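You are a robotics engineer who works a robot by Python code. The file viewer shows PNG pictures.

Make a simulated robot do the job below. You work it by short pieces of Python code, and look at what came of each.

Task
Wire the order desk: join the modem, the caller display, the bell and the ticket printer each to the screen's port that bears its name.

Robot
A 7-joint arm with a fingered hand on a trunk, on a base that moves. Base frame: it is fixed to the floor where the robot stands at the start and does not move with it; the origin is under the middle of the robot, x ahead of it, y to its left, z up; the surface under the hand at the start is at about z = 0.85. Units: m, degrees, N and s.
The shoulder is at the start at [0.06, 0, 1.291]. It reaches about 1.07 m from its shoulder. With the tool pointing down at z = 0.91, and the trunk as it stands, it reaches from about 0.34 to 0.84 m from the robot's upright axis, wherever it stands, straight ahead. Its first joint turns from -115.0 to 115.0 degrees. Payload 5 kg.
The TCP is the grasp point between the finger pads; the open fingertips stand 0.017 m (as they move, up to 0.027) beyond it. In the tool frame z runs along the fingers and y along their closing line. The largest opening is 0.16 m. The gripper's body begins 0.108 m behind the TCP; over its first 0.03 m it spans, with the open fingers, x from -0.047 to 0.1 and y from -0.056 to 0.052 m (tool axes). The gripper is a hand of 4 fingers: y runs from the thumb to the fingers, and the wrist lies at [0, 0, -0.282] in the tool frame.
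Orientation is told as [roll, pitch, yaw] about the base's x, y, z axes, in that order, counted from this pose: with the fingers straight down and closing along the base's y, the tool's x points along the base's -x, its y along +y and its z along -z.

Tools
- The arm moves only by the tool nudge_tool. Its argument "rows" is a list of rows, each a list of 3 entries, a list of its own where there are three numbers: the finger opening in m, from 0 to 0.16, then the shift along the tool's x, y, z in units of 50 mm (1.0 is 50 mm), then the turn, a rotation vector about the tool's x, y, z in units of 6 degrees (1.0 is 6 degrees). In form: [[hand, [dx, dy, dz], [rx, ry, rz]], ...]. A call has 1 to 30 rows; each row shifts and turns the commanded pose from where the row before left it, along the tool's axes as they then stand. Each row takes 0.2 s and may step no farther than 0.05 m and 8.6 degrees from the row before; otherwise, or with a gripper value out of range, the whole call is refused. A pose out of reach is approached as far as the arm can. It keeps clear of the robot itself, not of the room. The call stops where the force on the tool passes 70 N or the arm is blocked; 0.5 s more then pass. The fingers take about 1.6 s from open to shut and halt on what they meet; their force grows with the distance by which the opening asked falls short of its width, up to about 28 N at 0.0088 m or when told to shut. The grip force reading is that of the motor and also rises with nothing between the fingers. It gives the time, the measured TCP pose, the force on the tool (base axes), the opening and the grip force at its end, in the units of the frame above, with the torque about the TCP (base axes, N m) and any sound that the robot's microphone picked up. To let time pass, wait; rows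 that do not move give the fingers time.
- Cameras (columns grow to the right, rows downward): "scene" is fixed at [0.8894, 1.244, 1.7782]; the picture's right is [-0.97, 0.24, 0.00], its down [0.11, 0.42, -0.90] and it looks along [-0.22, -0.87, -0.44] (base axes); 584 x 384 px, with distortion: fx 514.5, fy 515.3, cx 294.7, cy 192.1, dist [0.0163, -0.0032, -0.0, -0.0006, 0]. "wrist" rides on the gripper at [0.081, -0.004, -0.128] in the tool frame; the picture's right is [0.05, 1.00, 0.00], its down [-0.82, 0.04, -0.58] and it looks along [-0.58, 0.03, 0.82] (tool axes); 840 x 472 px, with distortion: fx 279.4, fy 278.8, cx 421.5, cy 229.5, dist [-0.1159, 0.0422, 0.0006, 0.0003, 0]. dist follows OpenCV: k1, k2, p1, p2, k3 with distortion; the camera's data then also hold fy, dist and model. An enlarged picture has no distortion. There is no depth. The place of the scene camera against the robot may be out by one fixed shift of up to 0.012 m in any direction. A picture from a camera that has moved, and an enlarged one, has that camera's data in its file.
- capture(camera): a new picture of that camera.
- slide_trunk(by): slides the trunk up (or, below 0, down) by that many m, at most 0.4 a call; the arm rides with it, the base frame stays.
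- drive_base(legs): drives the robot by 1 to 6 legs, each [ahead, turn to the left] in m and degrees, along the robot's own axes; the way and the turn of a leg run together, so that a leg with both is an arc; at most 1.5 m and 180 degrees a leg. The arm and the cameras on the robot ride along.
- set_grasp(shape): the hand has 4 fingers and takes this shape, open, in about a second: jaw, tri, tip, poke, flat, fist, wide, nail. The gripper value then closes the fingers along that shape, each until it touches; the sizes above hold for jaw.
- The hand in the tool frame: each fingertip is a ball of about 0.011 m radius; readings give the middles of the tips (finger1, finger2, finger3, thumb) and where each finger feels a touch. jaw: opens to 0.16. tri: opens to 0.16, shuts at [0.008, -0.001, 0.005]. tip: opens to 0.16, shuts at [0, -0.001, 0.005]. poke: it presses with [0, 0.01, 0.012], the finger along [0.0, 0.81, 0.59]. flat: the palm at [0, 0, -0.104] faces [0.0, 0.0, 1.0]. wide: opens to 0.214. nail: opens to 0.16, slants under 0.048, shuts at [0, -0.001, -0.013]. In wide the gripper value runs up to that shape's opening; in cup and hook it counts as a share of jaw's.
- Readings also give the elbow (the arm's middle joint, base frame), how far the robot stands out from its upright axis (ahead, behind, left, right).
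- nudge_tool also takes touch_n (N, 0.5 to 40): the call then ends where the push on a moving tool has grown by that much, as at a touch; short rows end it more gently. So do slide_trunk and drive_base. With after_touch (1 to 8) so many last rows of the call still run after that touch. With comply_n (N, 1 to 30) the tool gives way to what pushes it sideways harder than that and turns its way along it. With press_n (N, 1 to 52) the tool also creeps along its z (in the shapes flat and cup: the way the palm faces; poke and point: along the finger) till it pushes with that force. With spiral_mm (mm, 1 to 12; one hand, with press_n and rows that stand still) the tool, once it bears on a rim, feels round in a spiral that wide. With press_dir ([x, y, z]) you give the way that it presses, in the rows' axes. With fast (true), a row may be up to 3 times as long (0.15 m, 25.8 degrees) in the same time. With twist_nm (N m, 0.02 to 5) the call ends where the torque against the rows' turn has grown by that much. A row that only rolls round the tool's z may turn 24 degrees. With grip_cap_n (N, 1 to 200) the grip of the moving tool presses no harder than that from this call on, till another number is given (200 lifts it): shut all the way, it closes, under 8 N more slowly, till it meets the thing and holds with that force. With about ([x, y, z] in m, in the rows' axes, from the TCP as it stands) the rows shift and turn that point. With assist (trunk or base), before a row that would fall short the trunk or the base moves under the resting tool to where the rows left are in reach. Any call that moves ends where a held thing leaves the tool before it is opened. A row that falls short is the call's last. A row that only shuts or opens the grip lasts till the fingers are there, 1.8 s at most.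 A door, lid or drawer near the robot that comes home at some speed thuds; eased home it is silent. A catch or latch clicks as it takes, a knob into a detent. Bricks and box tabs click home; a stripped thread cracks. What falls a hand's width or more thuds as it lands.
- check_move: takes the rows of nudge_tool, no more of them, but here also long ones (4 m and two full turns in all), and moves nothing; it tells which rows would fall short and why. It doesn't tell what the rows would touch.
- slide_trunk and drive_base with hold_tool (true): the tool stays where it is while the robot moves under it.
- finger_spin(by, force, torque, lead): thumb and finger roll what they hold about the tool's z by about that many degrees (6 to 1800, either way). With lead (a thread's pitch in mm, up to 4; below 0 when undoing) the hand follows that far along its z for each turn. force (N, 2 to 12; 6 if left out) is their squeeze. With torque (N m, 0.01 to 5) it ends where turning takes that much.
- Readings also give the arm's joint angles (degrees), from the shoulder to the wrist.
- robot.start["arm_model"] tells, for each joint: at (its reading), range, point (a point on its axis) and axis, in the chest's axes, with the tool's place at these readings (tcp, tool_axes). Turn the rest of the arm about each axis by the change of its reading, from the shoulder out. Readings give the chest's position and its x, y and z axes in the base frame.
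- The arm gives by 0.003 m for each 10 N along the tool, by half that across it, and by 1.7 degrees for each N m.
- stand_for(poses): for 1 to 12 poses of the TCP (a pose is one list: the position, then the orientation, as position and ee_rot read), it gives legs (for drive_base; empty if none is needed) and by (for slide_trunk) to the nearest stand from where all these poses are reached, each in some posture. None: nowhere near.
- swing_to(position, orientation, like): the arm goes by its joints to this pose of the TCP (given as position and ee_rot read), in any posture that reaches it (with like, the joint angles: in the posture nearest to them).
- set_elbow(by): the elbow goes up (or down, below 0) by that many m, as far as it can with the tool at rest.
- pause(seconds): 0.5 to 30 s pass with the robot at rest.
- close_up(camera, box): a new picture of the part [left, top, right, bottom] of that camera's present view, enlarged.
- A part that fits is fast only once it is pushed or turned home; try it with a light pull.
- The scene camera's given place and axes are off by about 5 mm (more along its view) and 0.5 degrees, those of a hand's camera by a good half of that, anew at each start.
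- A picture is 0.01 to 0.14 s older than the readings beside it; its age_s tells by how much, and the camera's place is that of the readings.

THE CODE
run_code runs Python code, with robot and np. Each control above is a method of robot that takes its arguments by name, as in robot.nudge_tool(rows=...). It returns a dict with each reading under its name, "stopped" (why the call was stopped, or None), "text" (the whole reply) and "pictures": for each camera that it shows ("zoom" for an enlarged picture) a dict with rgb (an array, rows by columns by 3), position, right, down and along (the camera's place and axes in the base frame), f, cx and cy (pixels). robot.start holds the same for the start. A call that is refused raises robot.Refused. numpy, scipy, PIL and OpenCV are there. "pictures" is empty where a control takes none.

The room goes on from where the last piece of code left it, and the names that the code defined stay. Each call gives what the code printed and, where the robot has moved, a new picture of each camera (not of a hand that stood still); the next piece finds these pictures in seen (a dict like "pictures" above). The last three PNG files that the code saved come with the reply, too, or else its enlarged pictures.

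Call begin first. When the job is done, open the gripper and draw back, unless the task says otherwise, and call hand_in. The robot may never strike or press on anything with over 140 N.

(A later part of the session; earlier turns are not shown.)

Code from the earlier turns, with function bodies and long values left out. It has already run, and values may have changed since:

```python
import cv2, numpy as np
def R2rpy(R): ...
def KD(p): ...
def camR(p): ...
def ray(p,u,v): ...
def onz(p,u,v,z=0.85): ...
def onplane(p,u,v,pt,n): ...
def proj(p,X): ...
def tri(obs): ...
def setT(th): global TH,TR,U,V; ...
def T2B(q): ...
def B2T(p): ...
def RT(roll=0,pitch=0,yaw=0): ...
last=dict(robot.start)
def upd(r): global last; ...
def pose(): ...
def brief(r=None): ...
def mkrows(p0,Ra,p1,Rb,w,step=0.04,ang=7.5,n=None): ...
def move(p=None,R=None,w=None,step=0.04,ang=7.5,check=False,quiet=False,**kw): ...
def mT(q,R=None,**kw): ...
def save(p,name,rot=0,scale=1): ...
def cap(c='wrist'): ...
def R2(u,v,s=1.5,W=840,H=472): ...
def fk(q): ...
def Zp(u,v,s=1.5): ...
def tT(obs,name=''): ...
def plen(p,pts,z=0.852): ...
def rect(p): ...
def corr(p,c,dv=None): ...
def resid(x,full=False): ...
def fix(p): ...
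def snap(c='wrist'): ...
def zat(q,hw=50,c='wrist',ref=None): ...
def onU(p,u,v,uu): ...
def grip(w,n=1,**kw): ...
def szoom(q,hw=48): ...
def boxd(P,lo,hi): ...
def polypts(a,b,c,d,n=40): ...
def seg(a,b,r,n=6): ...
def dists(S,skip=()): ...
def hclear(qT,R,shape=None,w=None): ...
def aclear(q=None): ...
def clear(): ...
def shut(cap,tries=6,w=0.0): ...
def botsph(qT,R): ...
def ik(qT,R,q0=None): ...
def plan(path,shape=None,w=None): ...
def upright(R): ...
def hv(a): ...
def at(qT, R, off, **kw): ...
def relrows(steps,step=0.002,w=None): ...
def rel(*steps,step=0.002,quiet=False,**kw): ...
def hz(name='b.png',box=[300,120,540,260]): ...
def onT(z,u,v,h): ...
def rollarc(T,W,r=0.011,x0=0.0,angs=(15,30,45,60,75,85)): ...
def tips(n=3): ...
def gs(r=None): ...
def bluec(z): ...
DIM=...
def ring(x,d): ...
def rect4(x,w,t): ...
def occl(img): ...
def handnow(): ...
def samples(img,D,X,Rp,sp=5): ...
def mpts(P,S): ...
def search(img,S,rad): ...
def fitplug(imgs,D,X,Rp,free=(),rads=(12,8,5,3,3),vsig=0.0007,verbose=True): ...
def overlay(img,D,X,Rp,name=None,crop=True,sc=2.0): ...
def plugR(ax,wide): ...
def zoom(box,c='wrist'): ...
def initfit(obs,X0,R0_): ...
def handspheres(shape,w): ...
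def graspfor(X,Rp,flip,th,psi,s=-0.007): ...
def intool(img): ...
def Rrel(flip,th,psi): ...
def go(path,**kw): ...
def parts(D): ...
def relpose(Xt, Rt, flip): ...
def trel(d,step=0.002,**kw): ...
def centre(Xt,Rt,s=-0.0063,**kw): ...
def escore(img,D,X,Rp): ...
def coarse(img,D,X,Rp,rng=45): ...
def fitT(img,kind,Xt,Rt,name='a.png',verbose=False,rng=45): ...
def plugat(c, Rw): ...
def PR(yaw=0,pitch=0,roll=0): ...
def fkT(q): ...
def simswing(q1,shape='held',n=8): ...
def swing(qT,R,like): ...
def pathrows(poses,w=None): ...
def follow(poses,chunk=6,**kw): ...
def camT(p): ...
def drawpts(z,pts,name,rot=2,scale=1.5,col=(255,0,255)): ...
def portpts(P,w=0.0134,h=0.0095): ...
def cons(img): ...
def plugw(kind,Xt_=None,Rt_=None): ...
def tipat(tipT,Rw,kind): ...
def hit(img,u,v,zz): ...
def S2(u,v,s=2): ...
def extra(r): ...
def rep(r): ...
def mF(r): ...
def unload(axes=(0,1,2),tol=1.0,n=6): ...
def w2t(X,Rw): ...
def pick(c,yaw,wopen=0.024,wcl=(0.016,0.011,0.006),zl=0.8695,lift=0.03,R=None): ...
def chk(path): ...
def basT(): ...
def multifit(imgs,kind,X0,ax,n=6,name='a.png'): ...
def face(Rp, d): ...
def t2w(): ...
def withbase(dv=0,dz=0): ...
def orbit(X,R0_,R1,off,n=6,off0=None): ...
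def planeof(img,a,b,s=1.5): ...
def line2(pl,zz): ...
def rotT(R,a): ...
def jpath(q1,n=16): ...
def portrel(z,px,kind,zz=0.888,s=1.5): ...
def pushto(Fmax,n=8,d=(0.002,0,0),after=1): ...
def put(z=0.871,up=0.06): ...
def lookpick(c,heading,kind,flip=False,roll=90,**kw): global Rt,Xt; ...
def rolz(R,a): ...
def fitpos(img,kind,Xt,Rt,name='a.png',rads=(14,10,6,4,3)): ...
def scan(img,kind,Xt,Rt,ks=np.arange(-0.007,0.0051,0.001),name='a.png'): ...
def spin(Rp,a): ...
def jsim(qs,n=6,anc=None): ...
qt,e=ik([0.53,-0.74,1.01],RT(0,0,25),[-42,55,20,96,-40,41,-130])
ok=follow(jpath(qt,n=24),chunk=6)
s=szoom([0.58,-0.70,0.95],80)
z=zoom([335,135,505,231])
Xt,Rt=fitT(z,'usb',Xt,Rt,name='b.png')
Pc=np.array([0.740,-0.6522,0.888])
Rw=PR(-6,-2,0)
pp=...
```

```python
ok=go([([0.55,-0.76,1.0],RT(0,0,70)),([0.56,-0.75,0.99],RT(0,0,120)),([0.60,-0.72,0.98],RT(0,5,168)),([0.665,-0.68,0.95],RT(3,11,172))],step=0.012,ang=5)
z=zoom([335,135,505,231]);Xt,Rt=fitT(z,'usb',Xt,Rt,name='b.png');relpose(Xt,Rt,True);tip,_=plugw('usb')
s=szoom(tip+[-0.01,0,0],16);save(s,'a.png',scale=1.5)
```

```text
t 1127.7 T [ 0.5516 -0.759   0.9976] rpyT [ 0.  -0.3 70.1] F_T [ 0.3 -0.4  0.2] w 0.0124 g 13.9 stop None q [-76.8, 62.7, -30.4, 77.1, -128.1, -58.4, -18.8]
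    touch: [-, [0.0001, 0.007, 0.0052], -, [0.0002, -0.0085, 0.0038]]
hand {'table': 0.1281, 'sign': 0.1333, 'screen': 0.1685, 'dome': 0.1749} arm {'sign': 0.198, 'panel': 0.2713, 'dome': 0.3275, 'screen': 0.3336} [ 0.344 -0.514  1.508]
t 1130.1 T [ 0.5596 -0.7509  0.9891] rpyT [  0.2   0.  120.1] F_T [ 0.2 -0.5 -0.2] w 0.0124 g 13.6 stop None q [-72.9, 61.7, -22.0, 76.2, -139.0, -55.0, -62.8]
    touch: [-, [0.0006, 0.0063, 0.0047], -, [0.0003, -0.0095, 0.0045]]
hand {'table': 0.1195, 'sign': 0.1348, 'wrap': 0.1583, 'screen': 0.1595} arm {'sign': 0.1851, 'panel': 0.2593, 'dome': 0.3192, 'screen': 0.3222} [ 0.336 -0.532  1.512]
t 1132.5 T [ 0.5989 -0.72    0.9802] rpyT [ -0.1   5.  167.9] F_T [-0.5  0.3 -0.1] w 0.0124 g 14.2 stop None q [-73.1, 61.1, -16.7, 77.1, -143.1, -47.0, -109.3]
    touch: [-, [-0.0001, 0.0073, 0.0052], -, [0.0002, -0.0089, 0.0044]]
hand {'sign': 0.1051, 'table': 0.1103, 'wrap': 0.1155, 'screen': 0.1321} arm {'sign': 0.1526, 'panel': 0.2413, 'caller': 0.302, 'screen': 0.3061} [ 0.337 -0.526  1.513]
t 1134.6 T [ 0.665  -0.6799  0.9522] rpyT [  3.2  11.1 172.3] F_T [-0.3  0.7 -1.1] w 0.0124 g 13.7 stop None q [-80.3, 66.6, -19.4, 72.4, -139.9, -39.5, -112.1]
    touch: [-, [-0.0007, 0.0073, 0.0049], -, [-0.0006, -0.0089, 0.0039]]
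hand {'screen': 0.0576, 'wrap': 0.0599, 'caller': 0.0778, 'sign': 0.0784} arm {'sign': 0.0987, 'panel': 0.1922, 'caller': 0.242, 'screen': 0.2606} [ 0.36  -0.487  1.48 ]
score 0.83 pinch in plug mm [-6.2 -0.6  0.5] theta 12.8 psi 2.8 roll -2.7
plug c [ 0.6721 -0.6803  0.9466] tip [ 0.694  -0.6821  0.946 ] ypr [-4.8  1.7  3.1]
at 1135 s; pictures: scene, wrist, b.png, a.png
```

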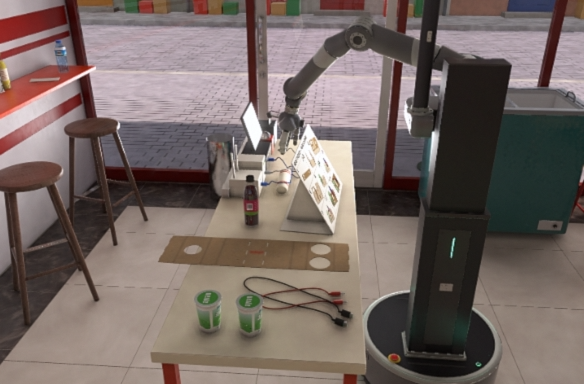

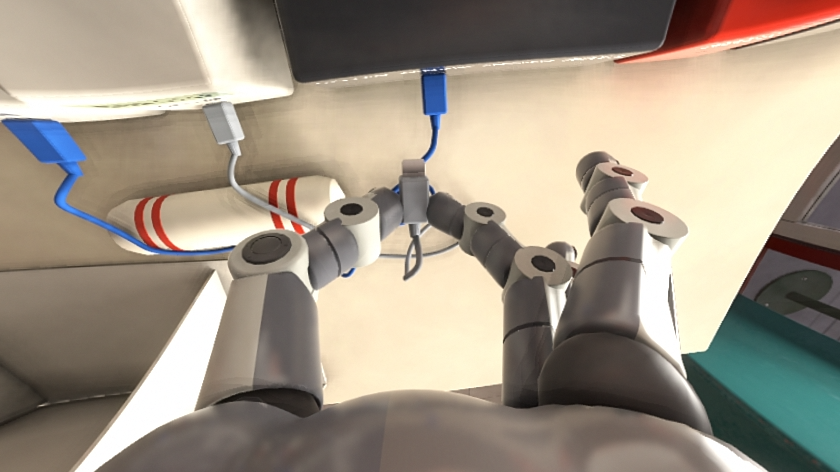

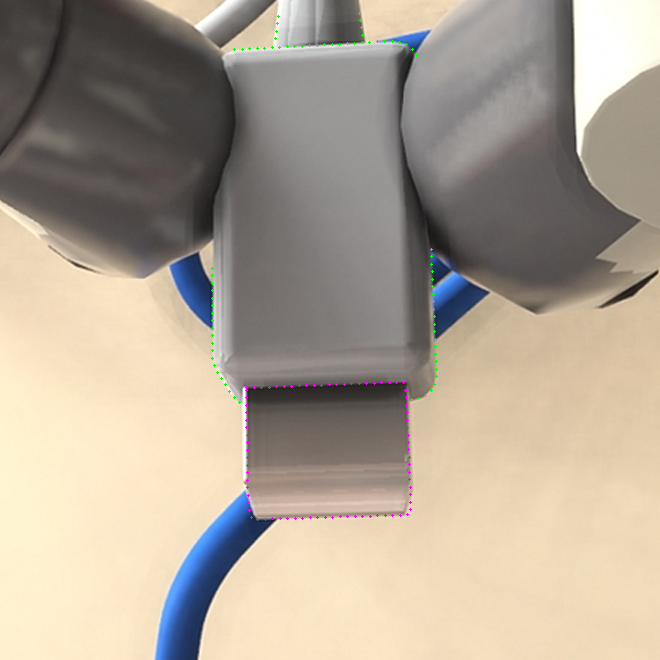

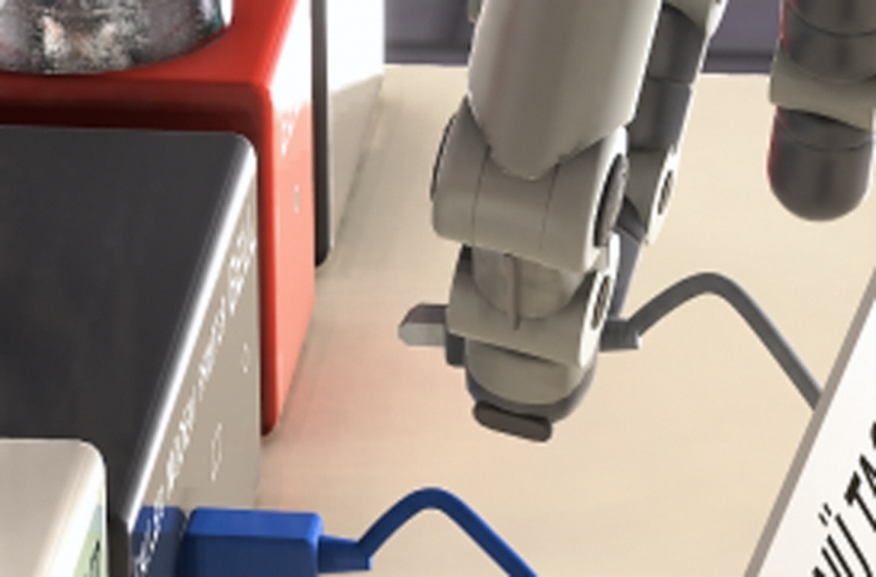

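```python
Rw=PR(-7,0,1)
q,R=tipat([0.696,-0.650,0.922],Rw,'usb');print(q,R2rpy(TR.T@R));plan([(q,R),tipat(Pc+[-0.02,0.002,0.0],Rw,'usb'),tipat(Pc+[0.007,0,0],Rw,'usb')],shape='held')
go([(q,R)],step=0.008,ang=4,touch_n=2.5)
z=zat([0.739,-0.652,0.888],hw=45);print(camT(z))
drawpts(cons(z),portpts(np.array([0.7395,-0.6522,0.888]),0.0134,0.006),'a.png');plugw('usb')
```

```text
[ 0.667  -0.6465  0.9274] [  5.2678  12.8533 170.5592]
[ 0.667 -0.647  0.927] err 0.0 [ -85.   68.  -21.   76. -140.  -32. -110.] H {'wrap': 0.0215, 'screen': 0.0532, 'table': 0.0553, 'sign': 0.0568} A {'sign': 0.0525, 'panel': 0.1845, 'caller': 0.2139, 'screen': 0.2377}
[ 0.691 -0.647  0.893] err 0.0 [ -85.   75.  -21.   67. -140.  -35. -107.] H {'wrap': 0.0183, 'table': 0.0213, 'screen': 0.0285, 'caller': 0.0366} A {'sign': 0.0457, 'panel': 0.1503, 'caller': 0.1727, 'screen': 0.1968}
[ 0.718 -0.649  0.893] err 0.0 [ -85.   78.  -23.   58. -140.  -40. -101.] H {'screen': 0.0015, 'caller': 0.0096, 'panel': 0.0169, 'table': 0.0213} A {'sign': 0.0673, 'panel': 0.1249, 'caller': 0.1618, 'screen': 0.1867}
t 1136.8 T [ 0.6666 -0.6459  0.9259] rpyT [  5.2  12.8 170.4] F_T [0.3 0.2 0.1] w 0.0124 g 13.7 stop None q [-85.4, 67.7, -20.6, 76.4, -139.7, -31.6, -110.4]
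    touch: [-, [-0.0005, 0.0065, 0.0056], -, [-0.0001, -0.0087, 0.0043]]
hand {'wrap': 0.0199, 'screen': 0.0536, 'table': 0.0539, 'sign': 0.056} arm {'sign': 0.0505, 'panel': 0.1853, 'caller': 0.2134, 'screen': 0.2373} [ 0.368 -0.456  1.473]
[ 0.7199 -0.6436  1.0687]
plug c [ 0.6738 -0.6468  0.9205] tip [ 0.6955 -0.6495  0.9205] ypr [-7.1  0.1  1.1]
at 1137 s; pictures: scene, wrist, a.png
```

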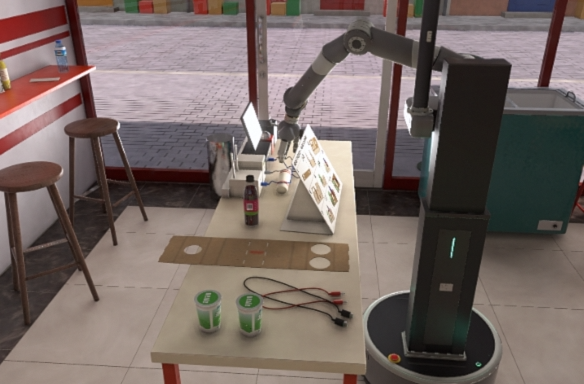

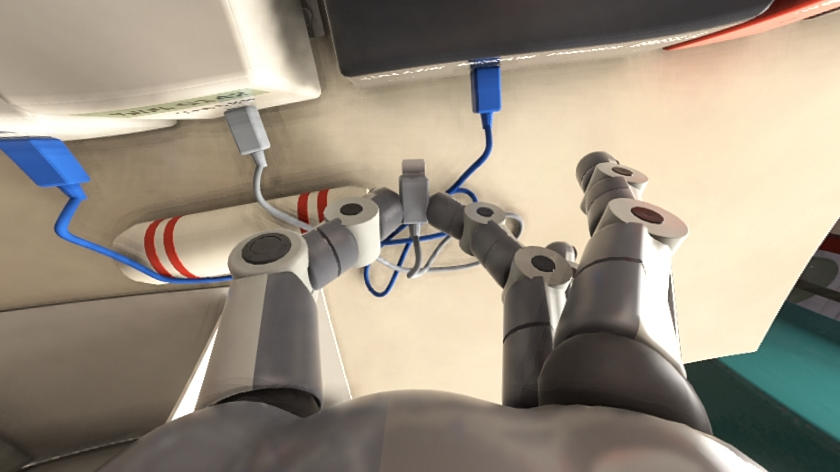

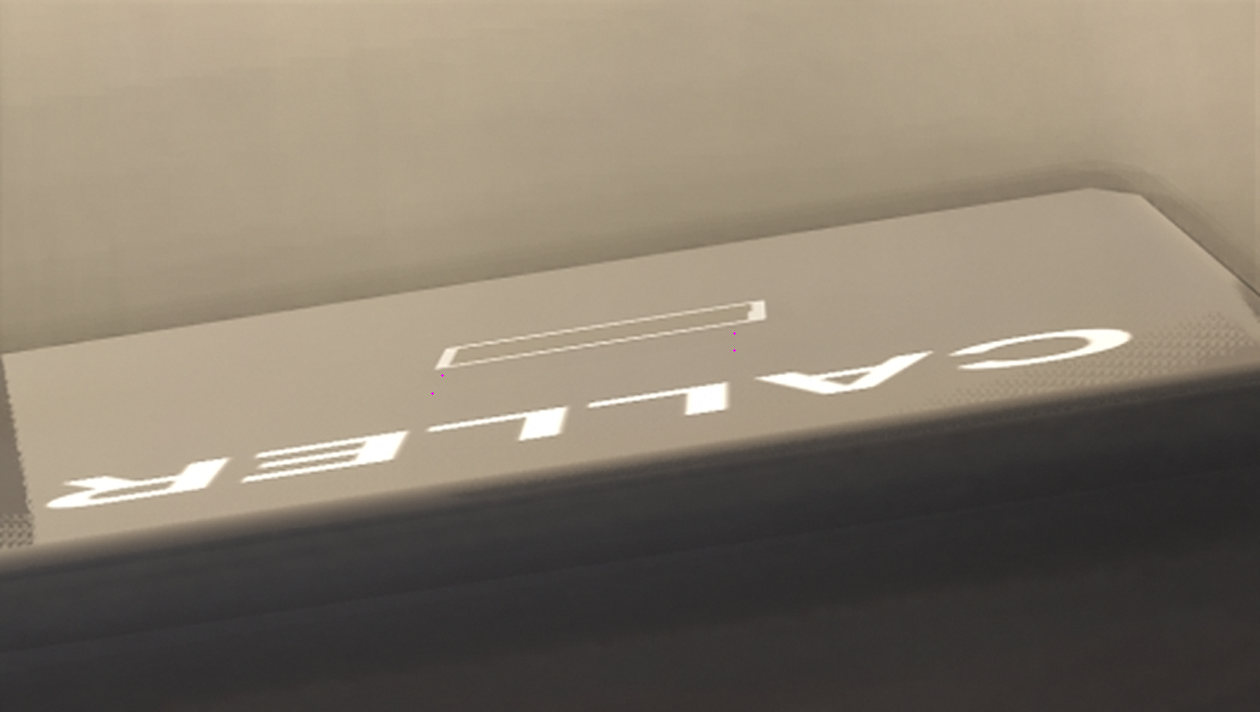

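```python
d=portrel(z,(604,334),'usb');tip,_=plugw('usb');Pm=tip+d
q,R=tipat(Pm+[-0.016,0.002,0.012],Rw,'usb');go([(q,R)],step=0.005,touch_n=2.5)
q,R=tipat(Pm+[-0.007,0.0008,0.0],Rw,'usb');go([(q,R)],step=0.002,touch_n=2)
z=zoom([335,135,505,231]);Xt2,Rt2=fitpos(z,'usb',Xt,Rt,name='b.png');relpose(Xt2,Rt2,True);plugw('usb',Xt2,Rt2)
s=szoom(Pm+[-0.005,0,0],12);save(s,'a.png',scale=2)
```

```text
plug c [ 0.6738 -0.6468  0.9205] tip [ 0.6955 -0.6495  0.9205] ypr [-7.1  0.1  1.1]
port [ 0.7385 -0.6512  0.888 ] port-tip [ 42.9  -1.7 -32.5]
plug c [ 0.6738 -0.6468  0.9205] tip [ 0.6955 -0.6495  0.9205] ypr [-7.1  0.1  1.1]
t 1138.8 T [ 0.6935 -0.6462  0.9058] rpyT [  5.2  12.7 170.6] F_T [0.3 0.5 0.1] w 0.0124 g 14.4 stop None q [-85.4, 73.3, -21.5, 67.6, -139.4, -35.4, -106.4]
    touch: [-, [0.0002, 0.0067, 0.0051], -, [0.0006, -0.009, 0.0035]]
hand {'wrap': 0.0256, 'screen': 0.0258, 'table': 0.0338, 'caller': 0.0341} arm {'sign': 0.053, 'panel': 0.1526, 'caller': 0.1828, 'screen': 0.2074} [ 0.377 -0.457  1.436]
t 1140.8 T [ 0.7029 -0.6454  0.8923] rpyT [  5.2  12.7 170.6] F_T [ 0.4  0.4 -0.3] w 0.0125 g 14.3 stop None q [-85.2, 76.0, -21.8, 63.9, -139.2, -36.5, -105.0]
    touch: [-, [0.0009, 0.0072, 0.0052], -, [0.0004, -0.009, 0.0039]]
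hand {'screen': 0.0165, 'table': 0.0203, 'caller': 0.0247, 'wrap': 0.0272} arm {'sign': 0.0528, 'panel': 0.1401, 'caller': 0.1674, 'screen': 0.1921} [ 0.38  -0.459  1.418]
score 0.72 pinch in plug mm [-5.7 -0.5  1.7] theta 12.8 psi 2.8 roll -2.7
plug c [ 0.7096 -0.6462  0.8857] tip [ 0.7314 -0.6489  0.8857] ypr [-6.9  0.2  1.1]
at 1141 s; pictures: scene, wrist, b.png, a.png
```

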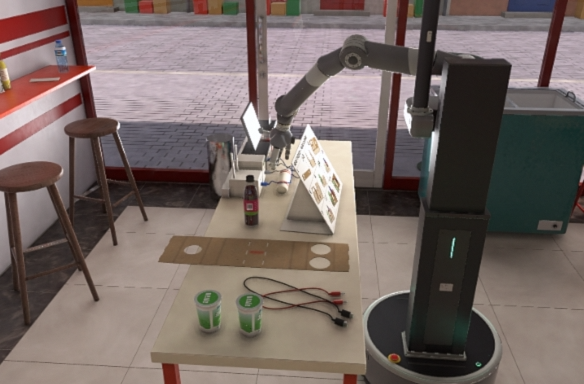

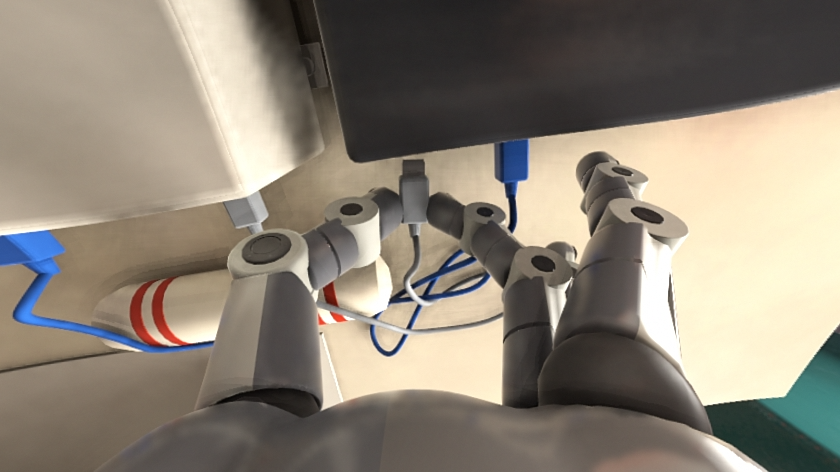

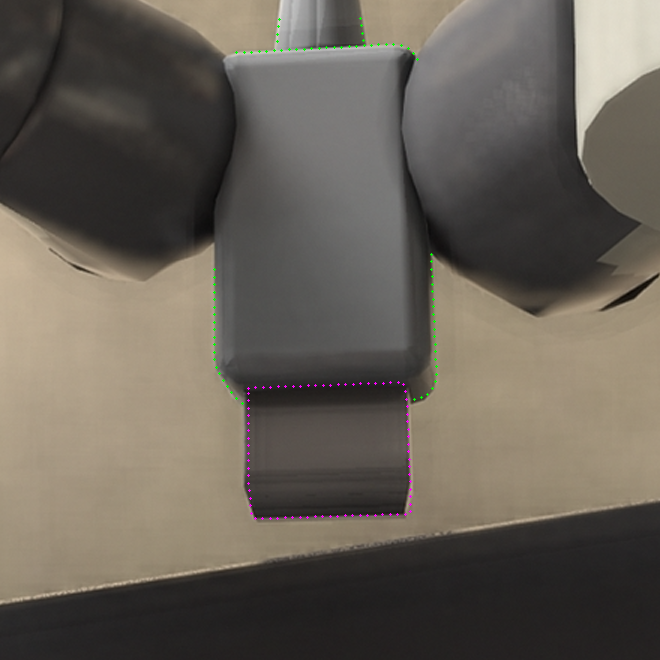

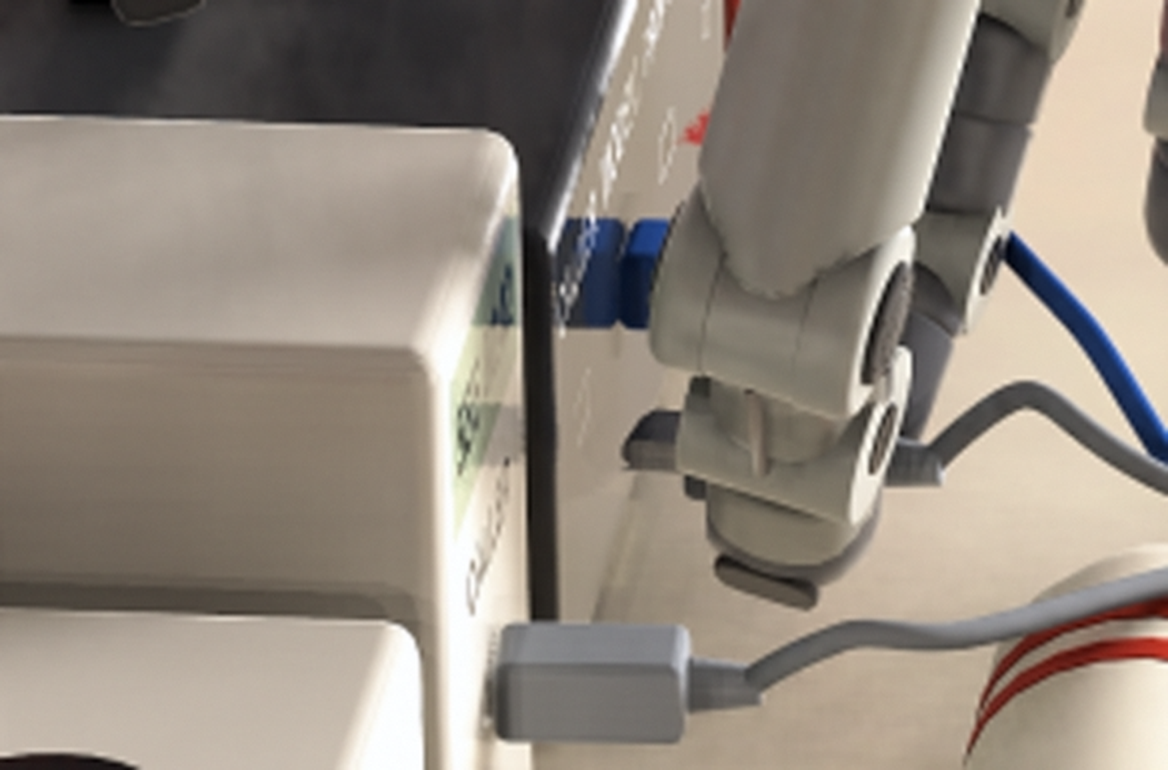

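```python
Xt=Xt2
def aim(target,kind,n=3,tol=0.0005):
    for i in range(n):
        p,R=pose();tip=B2T(p+R@(Xt+Rt[:,0]*(DIM[kind]['L']/2+DIM[kind]['bl'])/1000));d=np.array(target)-tip
        if np.abs(d[1:]).max()<tol and abs(d[0])<0.0015: break
        rel(d,[0,0,0],step=0.001,quiet=True)
    plugw(kind)
aim(Pm+[-0.003,0.0003,0],'usb');brief()
s=szoom(Pm+[-0.005,0,0],12);save(s,'a.png',scale=2)
```

```text
plug c [ 0.7138 -0.6478  0.8884] tip [ 0.7356 -0.6504  0.8883] ypr [-6.9  0.1  1.1]
t 1142.9 T [ 0.7071 -0.647   0.8949] rpyT [  5.2  12.8 170.6] F_T [-1.1  0.4 -0.4] w 0.0125 g 14.4 stop None q [-85.0, 76.4, -22.1, 62.6, -139.2, -37.5, -104.2]
    touch: [-, [-0.0004, 0.0074, 0.0056], -, [0.0001, -0.0091, 0.0049]]
at 1143 s; pictures: scene, wrist, a.png
```

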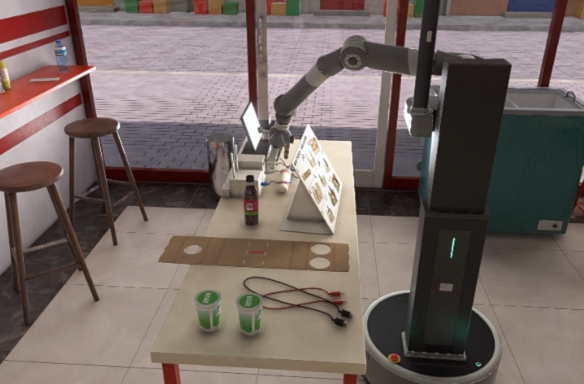

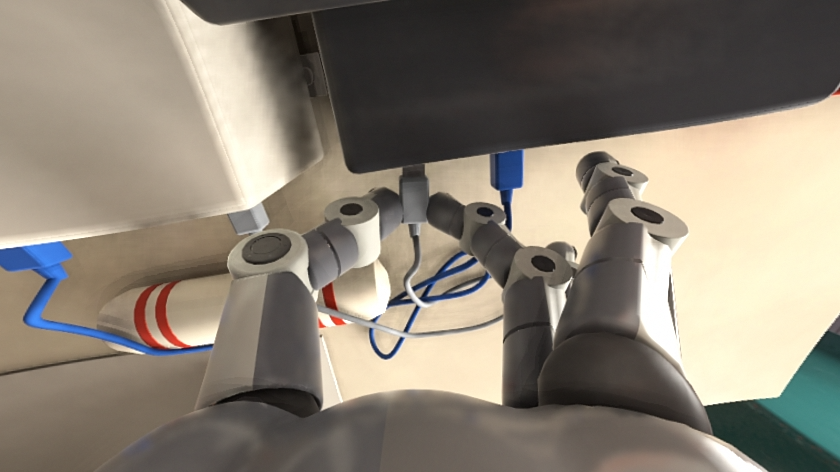

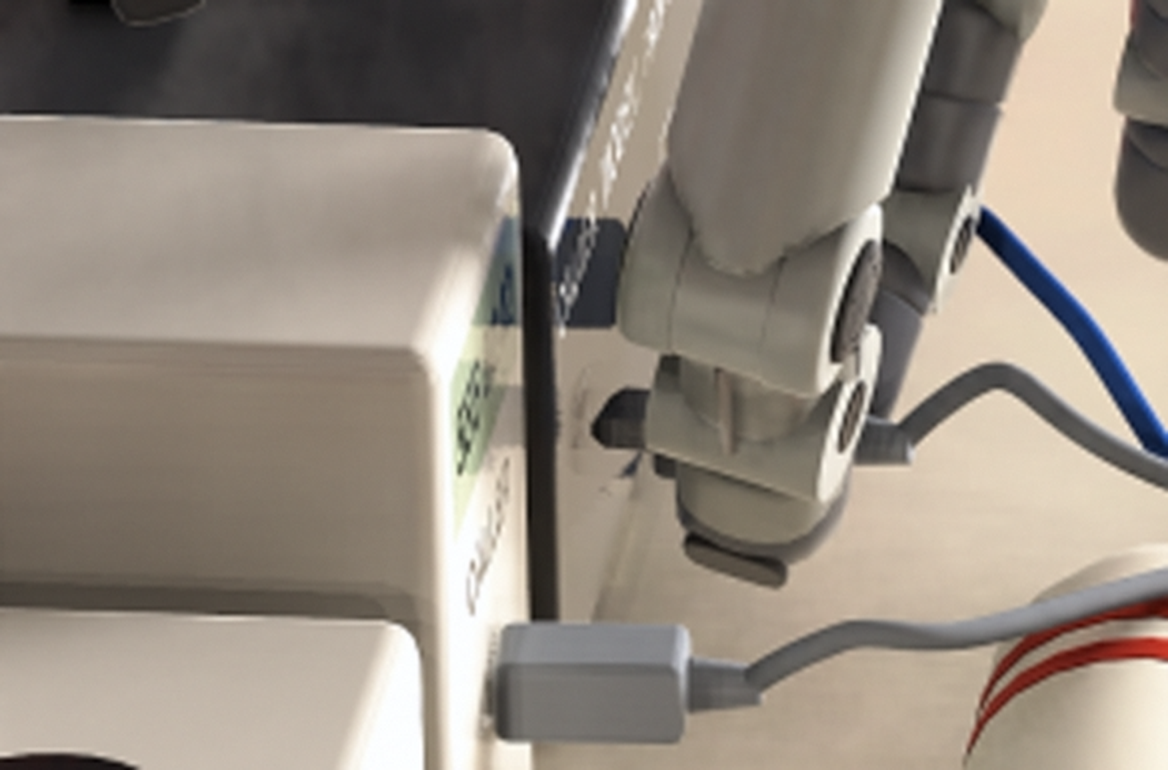

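```python
ok=pushto(7,7,d=(0.0018,-0.0002,0.0001));plugw('usb');clear()
s=szoom(Pm+[-0.005,0,0],12);save(s,'a.png',scale=2)
z=zoom([335,135,505,231]);save(z,'b.png',scale=1.3)
```

```text
u 0.7097 F [-0.3 -0.1 -0.1] tq [-0.02 -0.01 -0.03] w 0.0125 ['-', 'T', '-', 'T'] []
u 0.7106 F [-0.9  0.4 -0.3] tq [-0.01 -0.01  0.  ] w 0.0125 ['-', 'T', '-', 'T'] []
u 0.7117 F [-2.2  0.   0. ] tq [-0.03 -0.01  0.02] w 0.0125 ['-', 'T', '-', 'T'] []
u 0.7119 F [-3.8  0.9  0. ] tq [0.03 0.02 0.01] w 0.0125 ['-', 'T', '-', 'T'] []
u 0.7140 F [-6.4  1.4  0.2] tq [ 0.02 -0.02 -0.03] w 0.0125 ['-', 'T', '-', 'T'] []
u 0.7140 F [-8.9  2.1  0.1] tq [0.03 0.07 0.05] w 0.0125 ['-', 'T', '-', 'T'] []
plug c [ 0.7207 -0.6506  0.8897] tip [ 0.7425 -0.6532  0.8895] ypr [-6.7  0.5  1.1]
hand {'screen': 0.0049, 'caller': 0.0135, 'panel': 0.0203, 'table': 0.0243} arm {'sign': 0.0675, 'panel': 0.1275, 'caller': 0.1652, 'screen': 0.19} [ 0.382 -0.461  1.407]
at 1148 s; pictures: scene, wrist, a.png, b.png
```

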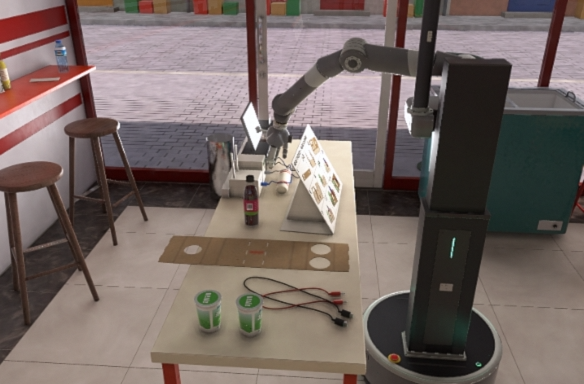

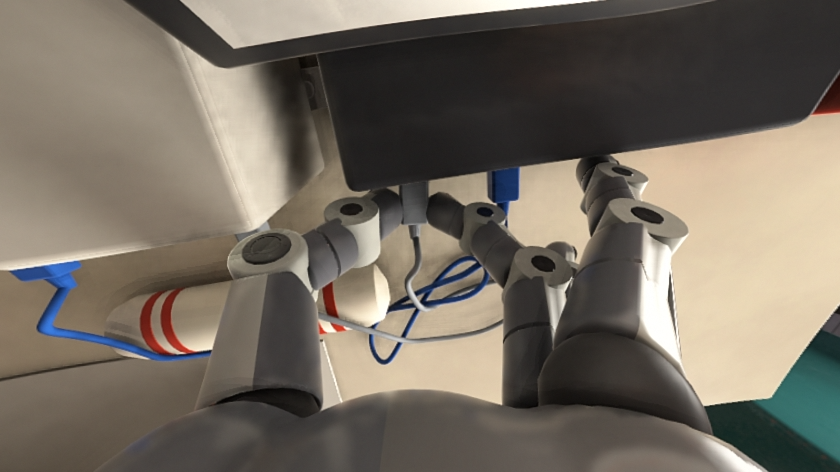

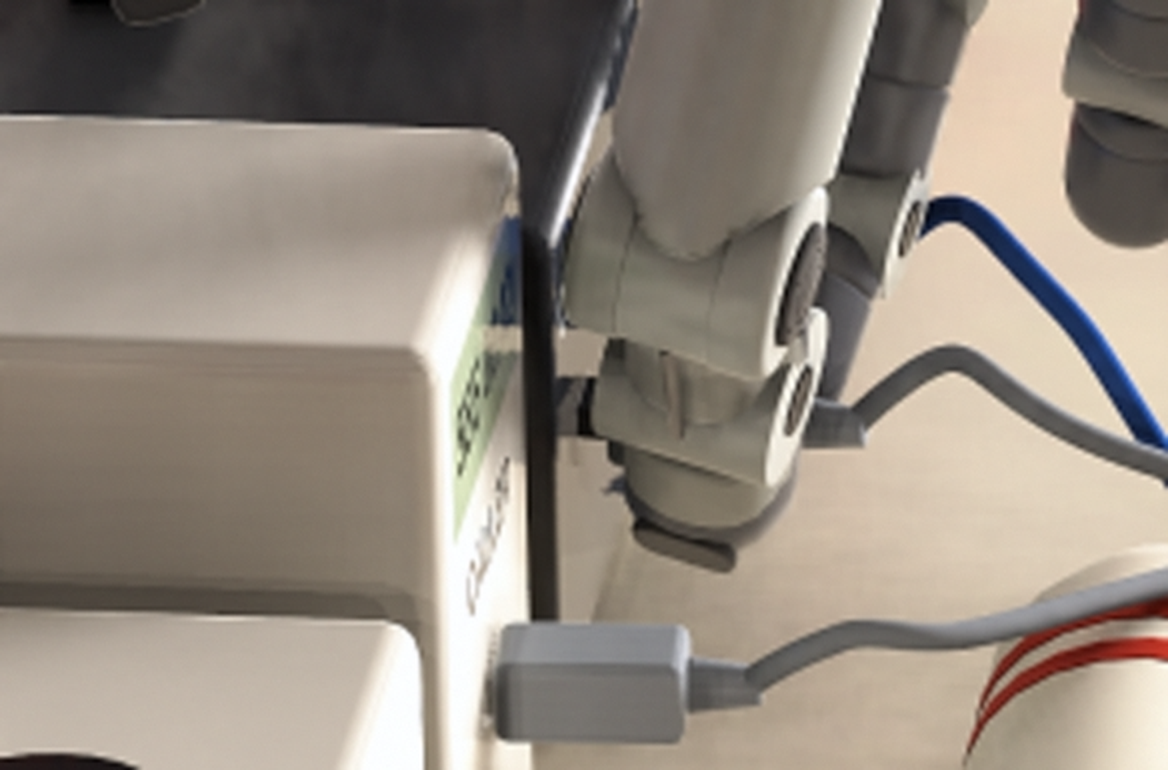

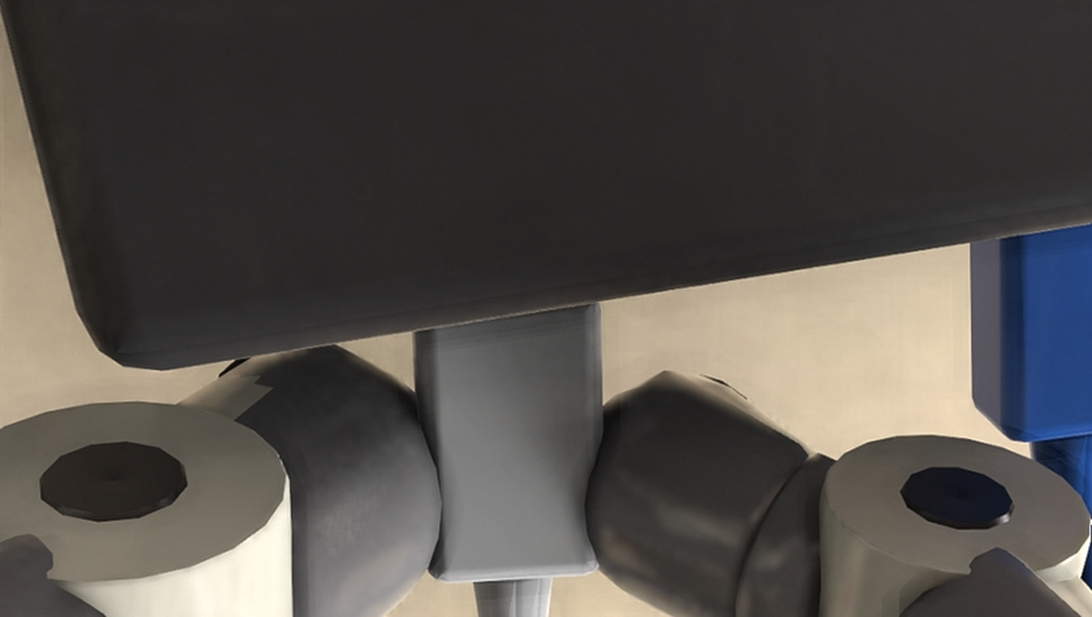

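```python
rel([0,0.001,-0.0003],[0,0,0],step=0.001)
r=grip(0.004,3);print(r['width'],r['gripper_force'])
ok=pushto(17,7,d=(0.0018,0,0));plugw('usb');clear();print(last['fingertips'])
s=szoom(Pm+[-0.005,0,0],12);save(s,'a.png',scale=2)
z=zoom([335,135,505,231]);save(z,'b.png',scale=1.3)
```

```text
t 1149.0 T [ 0.714  -0.6495  0.8958] rpyT [  5.2  12.5 170.8] F_T [-7.8  0.4  0.3] w 0.0125 g 14.4 stop None q [-84.9, 77.8, -22.7, 59.5, -139.1, -39.9, -102.3]
    touch: [-, [0.0, 0.0068, 0.0053], -, [-0.0006, -0.0092, 0.0039]]
0.0123 26.3
u 0.7148 F [-9.3  1.4  0.4] tq [-0.01  0.05 -0.03] w 0.0124 ['-', 'T', '-', 'T'] []
u 0.7167 F [-11.3   1.    0.4] tq [-0.02  0.07 -0.03] w 0.0124 ['-', 'T', '-', 'T'] []
u 0.7187 F [-13.9   1.5   1.1] tq [-0.04  0.02 -0.12] w 0.0124 ['T', 'T', '-', 'T'] []
u 0.7189 F [-16.4   1.6   0.9] tq [-0.02  0.03 -0.1 ] w 0.0125 ['T', 'T', '-', 'T'] []
u 0.7189 F [-17.5   1.5   1.9] tq [-0.02  0.06 -0.32] w 0.0125 ['T', 'T', '-', 'T'] ['heard: snap']
plug c [ 0.7256 -0.6488  0.8882] tip [ 0.7474 -0.6516  0.8881] ypr [-7.3  0.3  0.9]
hand {'screen': 0.001, 'caller': 0.0081, 'panel': 0.0157, 'table': 0.0227} arm {'sign': 0.0714, 'panel': 0.1215, 'caller': 0.1622, 'screen': 0.1873} [ 0.382 -0.461  1.4  ]
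[[0.0301, 0.0936, 0.0039], [0.0006, 0.0144, 0.0059], [-0.0296, 0.0949, 0.004], [-0.0001, -0.0183, 0.0028]]
at 1154 s; pictures: scene, wrist, a.png, b.png
```

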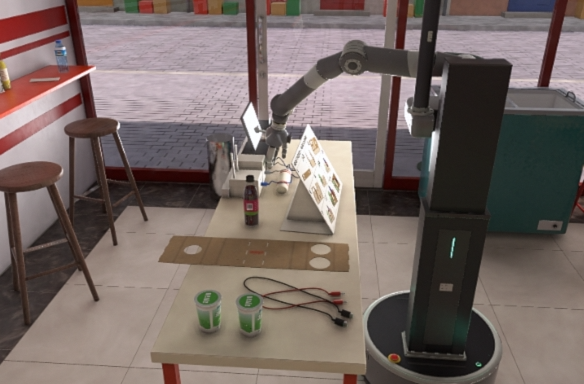

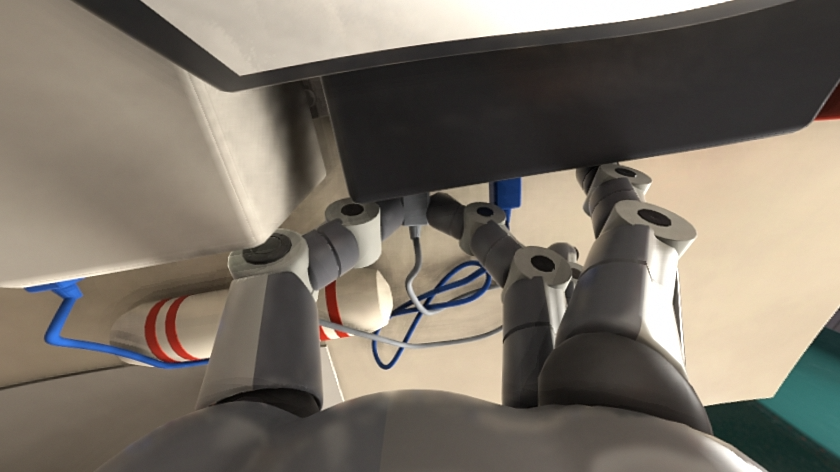

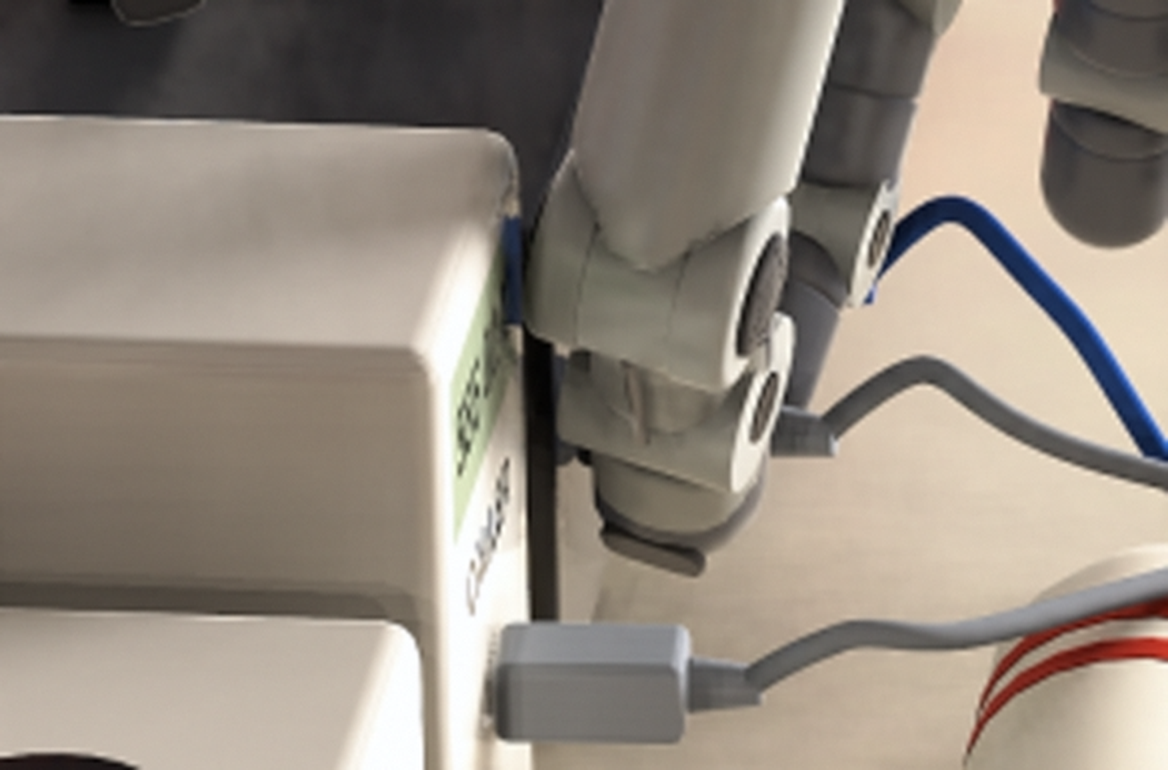

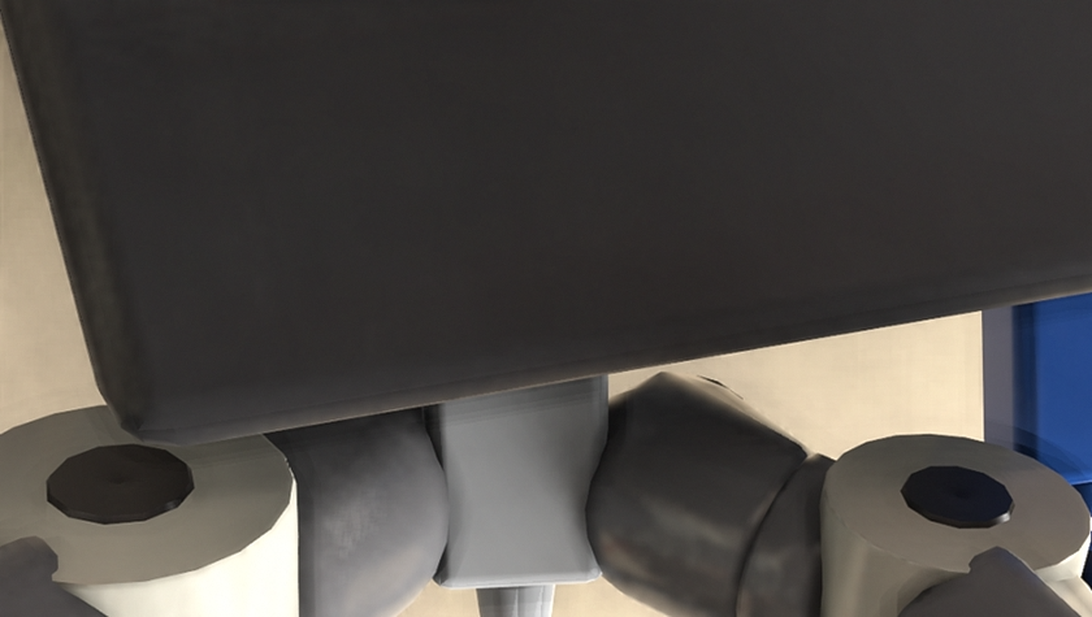

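```python
rel([-0.006,0,0],step=0.002);unload()
for w_ in (0.012,0.017,0.022): r=grip(w_,2)
rel([-0.016,0.0005,0.001],step=0.003)
p,R=pose();q=B2T(p)
go([(q+[0,-0.002,0],RT(3.5,13,176))],step=0.002,ang=2,touch_n=2.5)
z=zoom([335,122,505,218]);Xt,Rt=fitT(z,'usb',*w2t(T2B([0.7255,-0.651,0.888]),PR(-3,0,0)),name='a.png');plugw('usb');relpose(Xt,Rt,True)
```

```text
t 1155.3 T [ 0.7185 -0.6481  0.895 ] rpyT [  5.2  12.7 170.3] F_T [-9.3  0.9  0.5] w 0.0125 g 26.8 stop None q [-85.0, 78.5, -23.0, 58.1, -138.9, -40.6, -101.2]
    touch: [[0.0395, 0.0923, 0.0054], [0.0006, 0.0079, 0.0046], -, [0.0, -0.0086, 0.0038]]
F [-8.6  0.8  0.8]
F [-3.1 -0.8 -1.1]
F [-3.3 -0.7 -0.2]
F [-1.3 -1.9  0.3]
F [-1.4 -1.1  0.3]
F [-1.6 -0.8 -1. ]
t 1167.5 T [ 0.7006 -0.6492  0.897 ] rpyT [  5.1  13.  170.6] F_T [0.4 0.4 0.6] w 0.0223 g 0.1 stop None q [-85.2, 75.4, -21.9, 64.7, -138.8, -36.2, -105.6]
t 1168.6 T [ 0.7008 -0.6504  0.8955] rpyT [  3.9  13.1 175.8] F_T [-0.1 -0.6  0.3] w 0.023 g 0.1 stop None q [-82.0, 75.0, -18.6, 64.2, -139.3, -36.5, -113.1]
hand {'screen': 0.0092, 'table': 0.0236, 'wrap': 0.0251, 'caller': 0.0312} arm {'sign': 0.0594, 'panel': 0.146, 'caller': 0.1742, 'screen': 0.1968} [ 0.377 -0.478  1.424]
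score 0.54 plug c [ 0.721  -0.6502  0.8796] tip [ 0.742  -0.6526  0.8737] ypr [-6.5 15.6  4.2]
pinch in plug mm [-21.1  -2.4   5.7] theta 28.8 psi -2.0 roll -5.2
at 1169 s; pictures: scene, wrist, a.png
```

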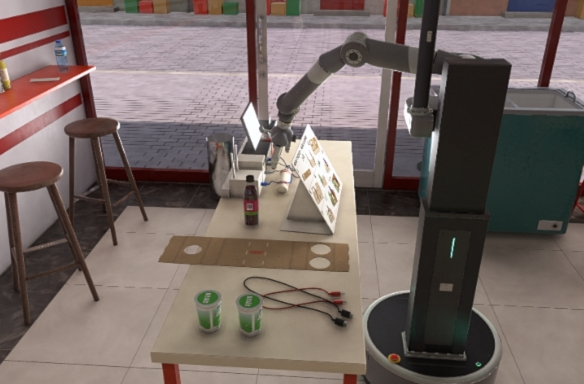

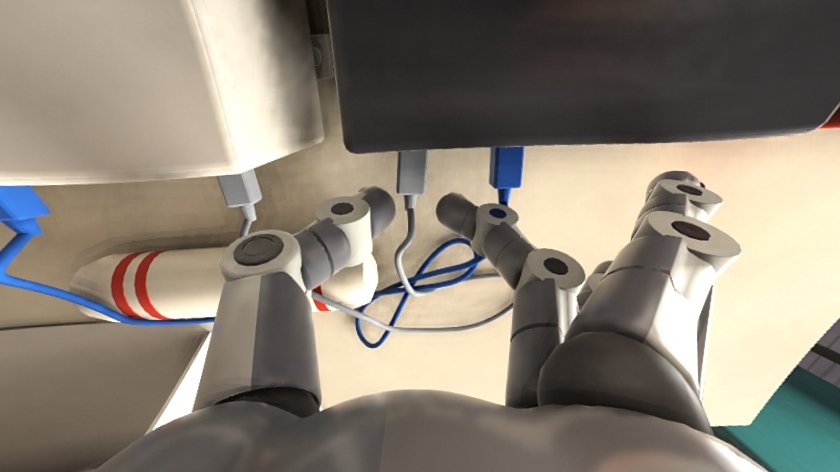

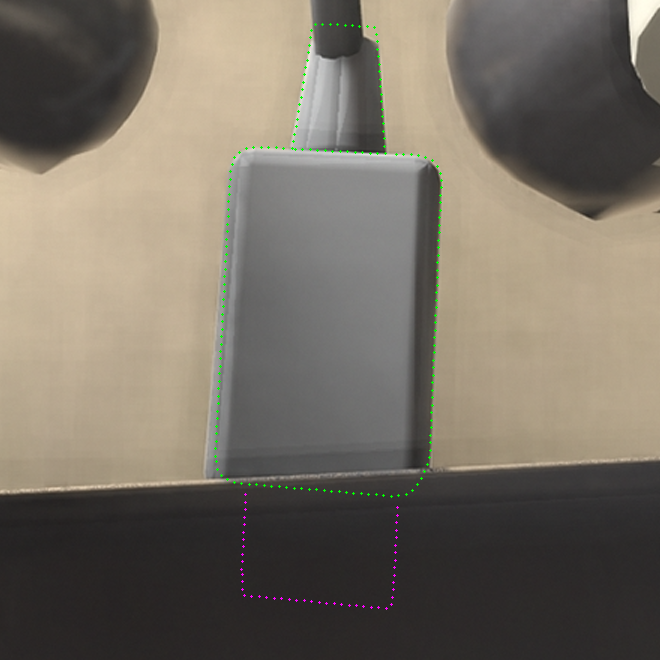

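```python
rel([0,0.001,-0.002],step=0.001)
for w_ in (0.016,0.012,0.0075): r=grip(w_,2)
rel([0,-0.002,0],step=0.001)
ok=pushto(15,9,d=(0.002,-0.0001,0),after=3);clear()
rel([-0.012,0,0],[-0.006,0,0],step=0.003)
for w_ in (0.014,0.022): r=grip(w_,2)
rel([0,0.001,0.035],step=0.005)
go([([0.672,-0.66,0.95],RT(0,6,178))],step=0.008)
z=zat([0.733,-0.675,0.888],hw=75);print(camT(z));save(z,'a.png',scale=1.5)
```

```text
t 1169.5 T [ 0.7006 -0.6486  0.8947] rpyT [  3.9  13.1 175.8] F_T [ 1.  -0.1  0.5] w 0.0235 g 0.0 stop None q [-82.1, 75.1, -18.6, 64.3, -139.2, -36.4, -113.1]
t 1174.2 T [ 0.7005 -0.6519  0.8959] rpyT [  3.8  13.  175.9] F_T [-1.9  1.   0.8] w 0.0049 g 0.9 stop None q [-81.9, 75.2, -18.5, 64.0, -139.2, -36.6, -113.3]
    touch: [-, -, -, [0.0065, -0.0079, 0.0053]]
u 0.7016 F [-3.7  1.   0.6] tq [0.   0.02 0.05] w 0.0048 ['-', 'T', '-', 'T'] []
u 0.7017 F [-5.6  0.9  0.3] tq [0.03 0.04 0.07] w 0.0048 ['-', 'T', '-', 'T'] []
u 0.7043 F [-8.6  1.9  0.3] tq [-0.01  0.02  0.1 ] w 0.0048 ['-', 'T', '-', 'T'] []
u 0.7043 F [-12.1   2.7   0.4] tq [-0.01  0.07  0.1 ] w 0.0048 ['-', 'T', '-', 'T'] []
u 0.7043 F [-16.4   2.8   2.2] tq [0.03 0.09 0.15] w 0.0047 ['-', 'T', '-', 'T'] []
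hand {'screen': 0.0047, 'table': 0.0219, 'wrap': 0.0293, 'panel': 0.0301} arm {'sign': 0.0658, 'panel': 0.1392, 'caller': 0.1717, 'screen': 0.1943} [ 0.377 -0.479  1.417]
t 1181.7 T [ 0.6949 -0.6534  0.8943] rpyT [  3.9  12.9 175.8] F_T [-0.5 -0.1  0.5] w 0.0076 g 0.0 stop stopped in row 6: the held thing left the tool; the commanded pose is now the measured one q [-81.8, 74.4, -18.3, 65.8, -139.0, -35.4, -114.6]
t 1185.5 T [ 0.6953 -0.6514  0.9291] rpyT [  3.9  12.9 175.8] F_T [ 0.3 -1.   0. ] w 0.0203 g 0.2 stop None q [-82.5, 70.3, -19.1, 68.6, -139.1, -37.1, -114.0]
t 1187.0 T [ 0.6715 -0.6614  0.9508] rpyT [ -0.1   6.2 178.1] F_T [-0.1 -0.3 -0.2] w 0.0203 g 0.1 stop None q [-79.2, 69.4, -18.3, 65.0, -138.9, -50.9, -111.7]
hand {'screen': 0.0378, 'wrap': 0.0465, 'panel': 0.0636, 'caller': 0.065} arm {'sign': 0.1139, 'panel': 0.1707, 'caller': 0.2354, 'screen': 0.2541} [ 0.365 -0.495  1.462]
[ 0.7394 -0.663   1.0882]
at 1187 s; pictures: scene, wrist, a.png
```

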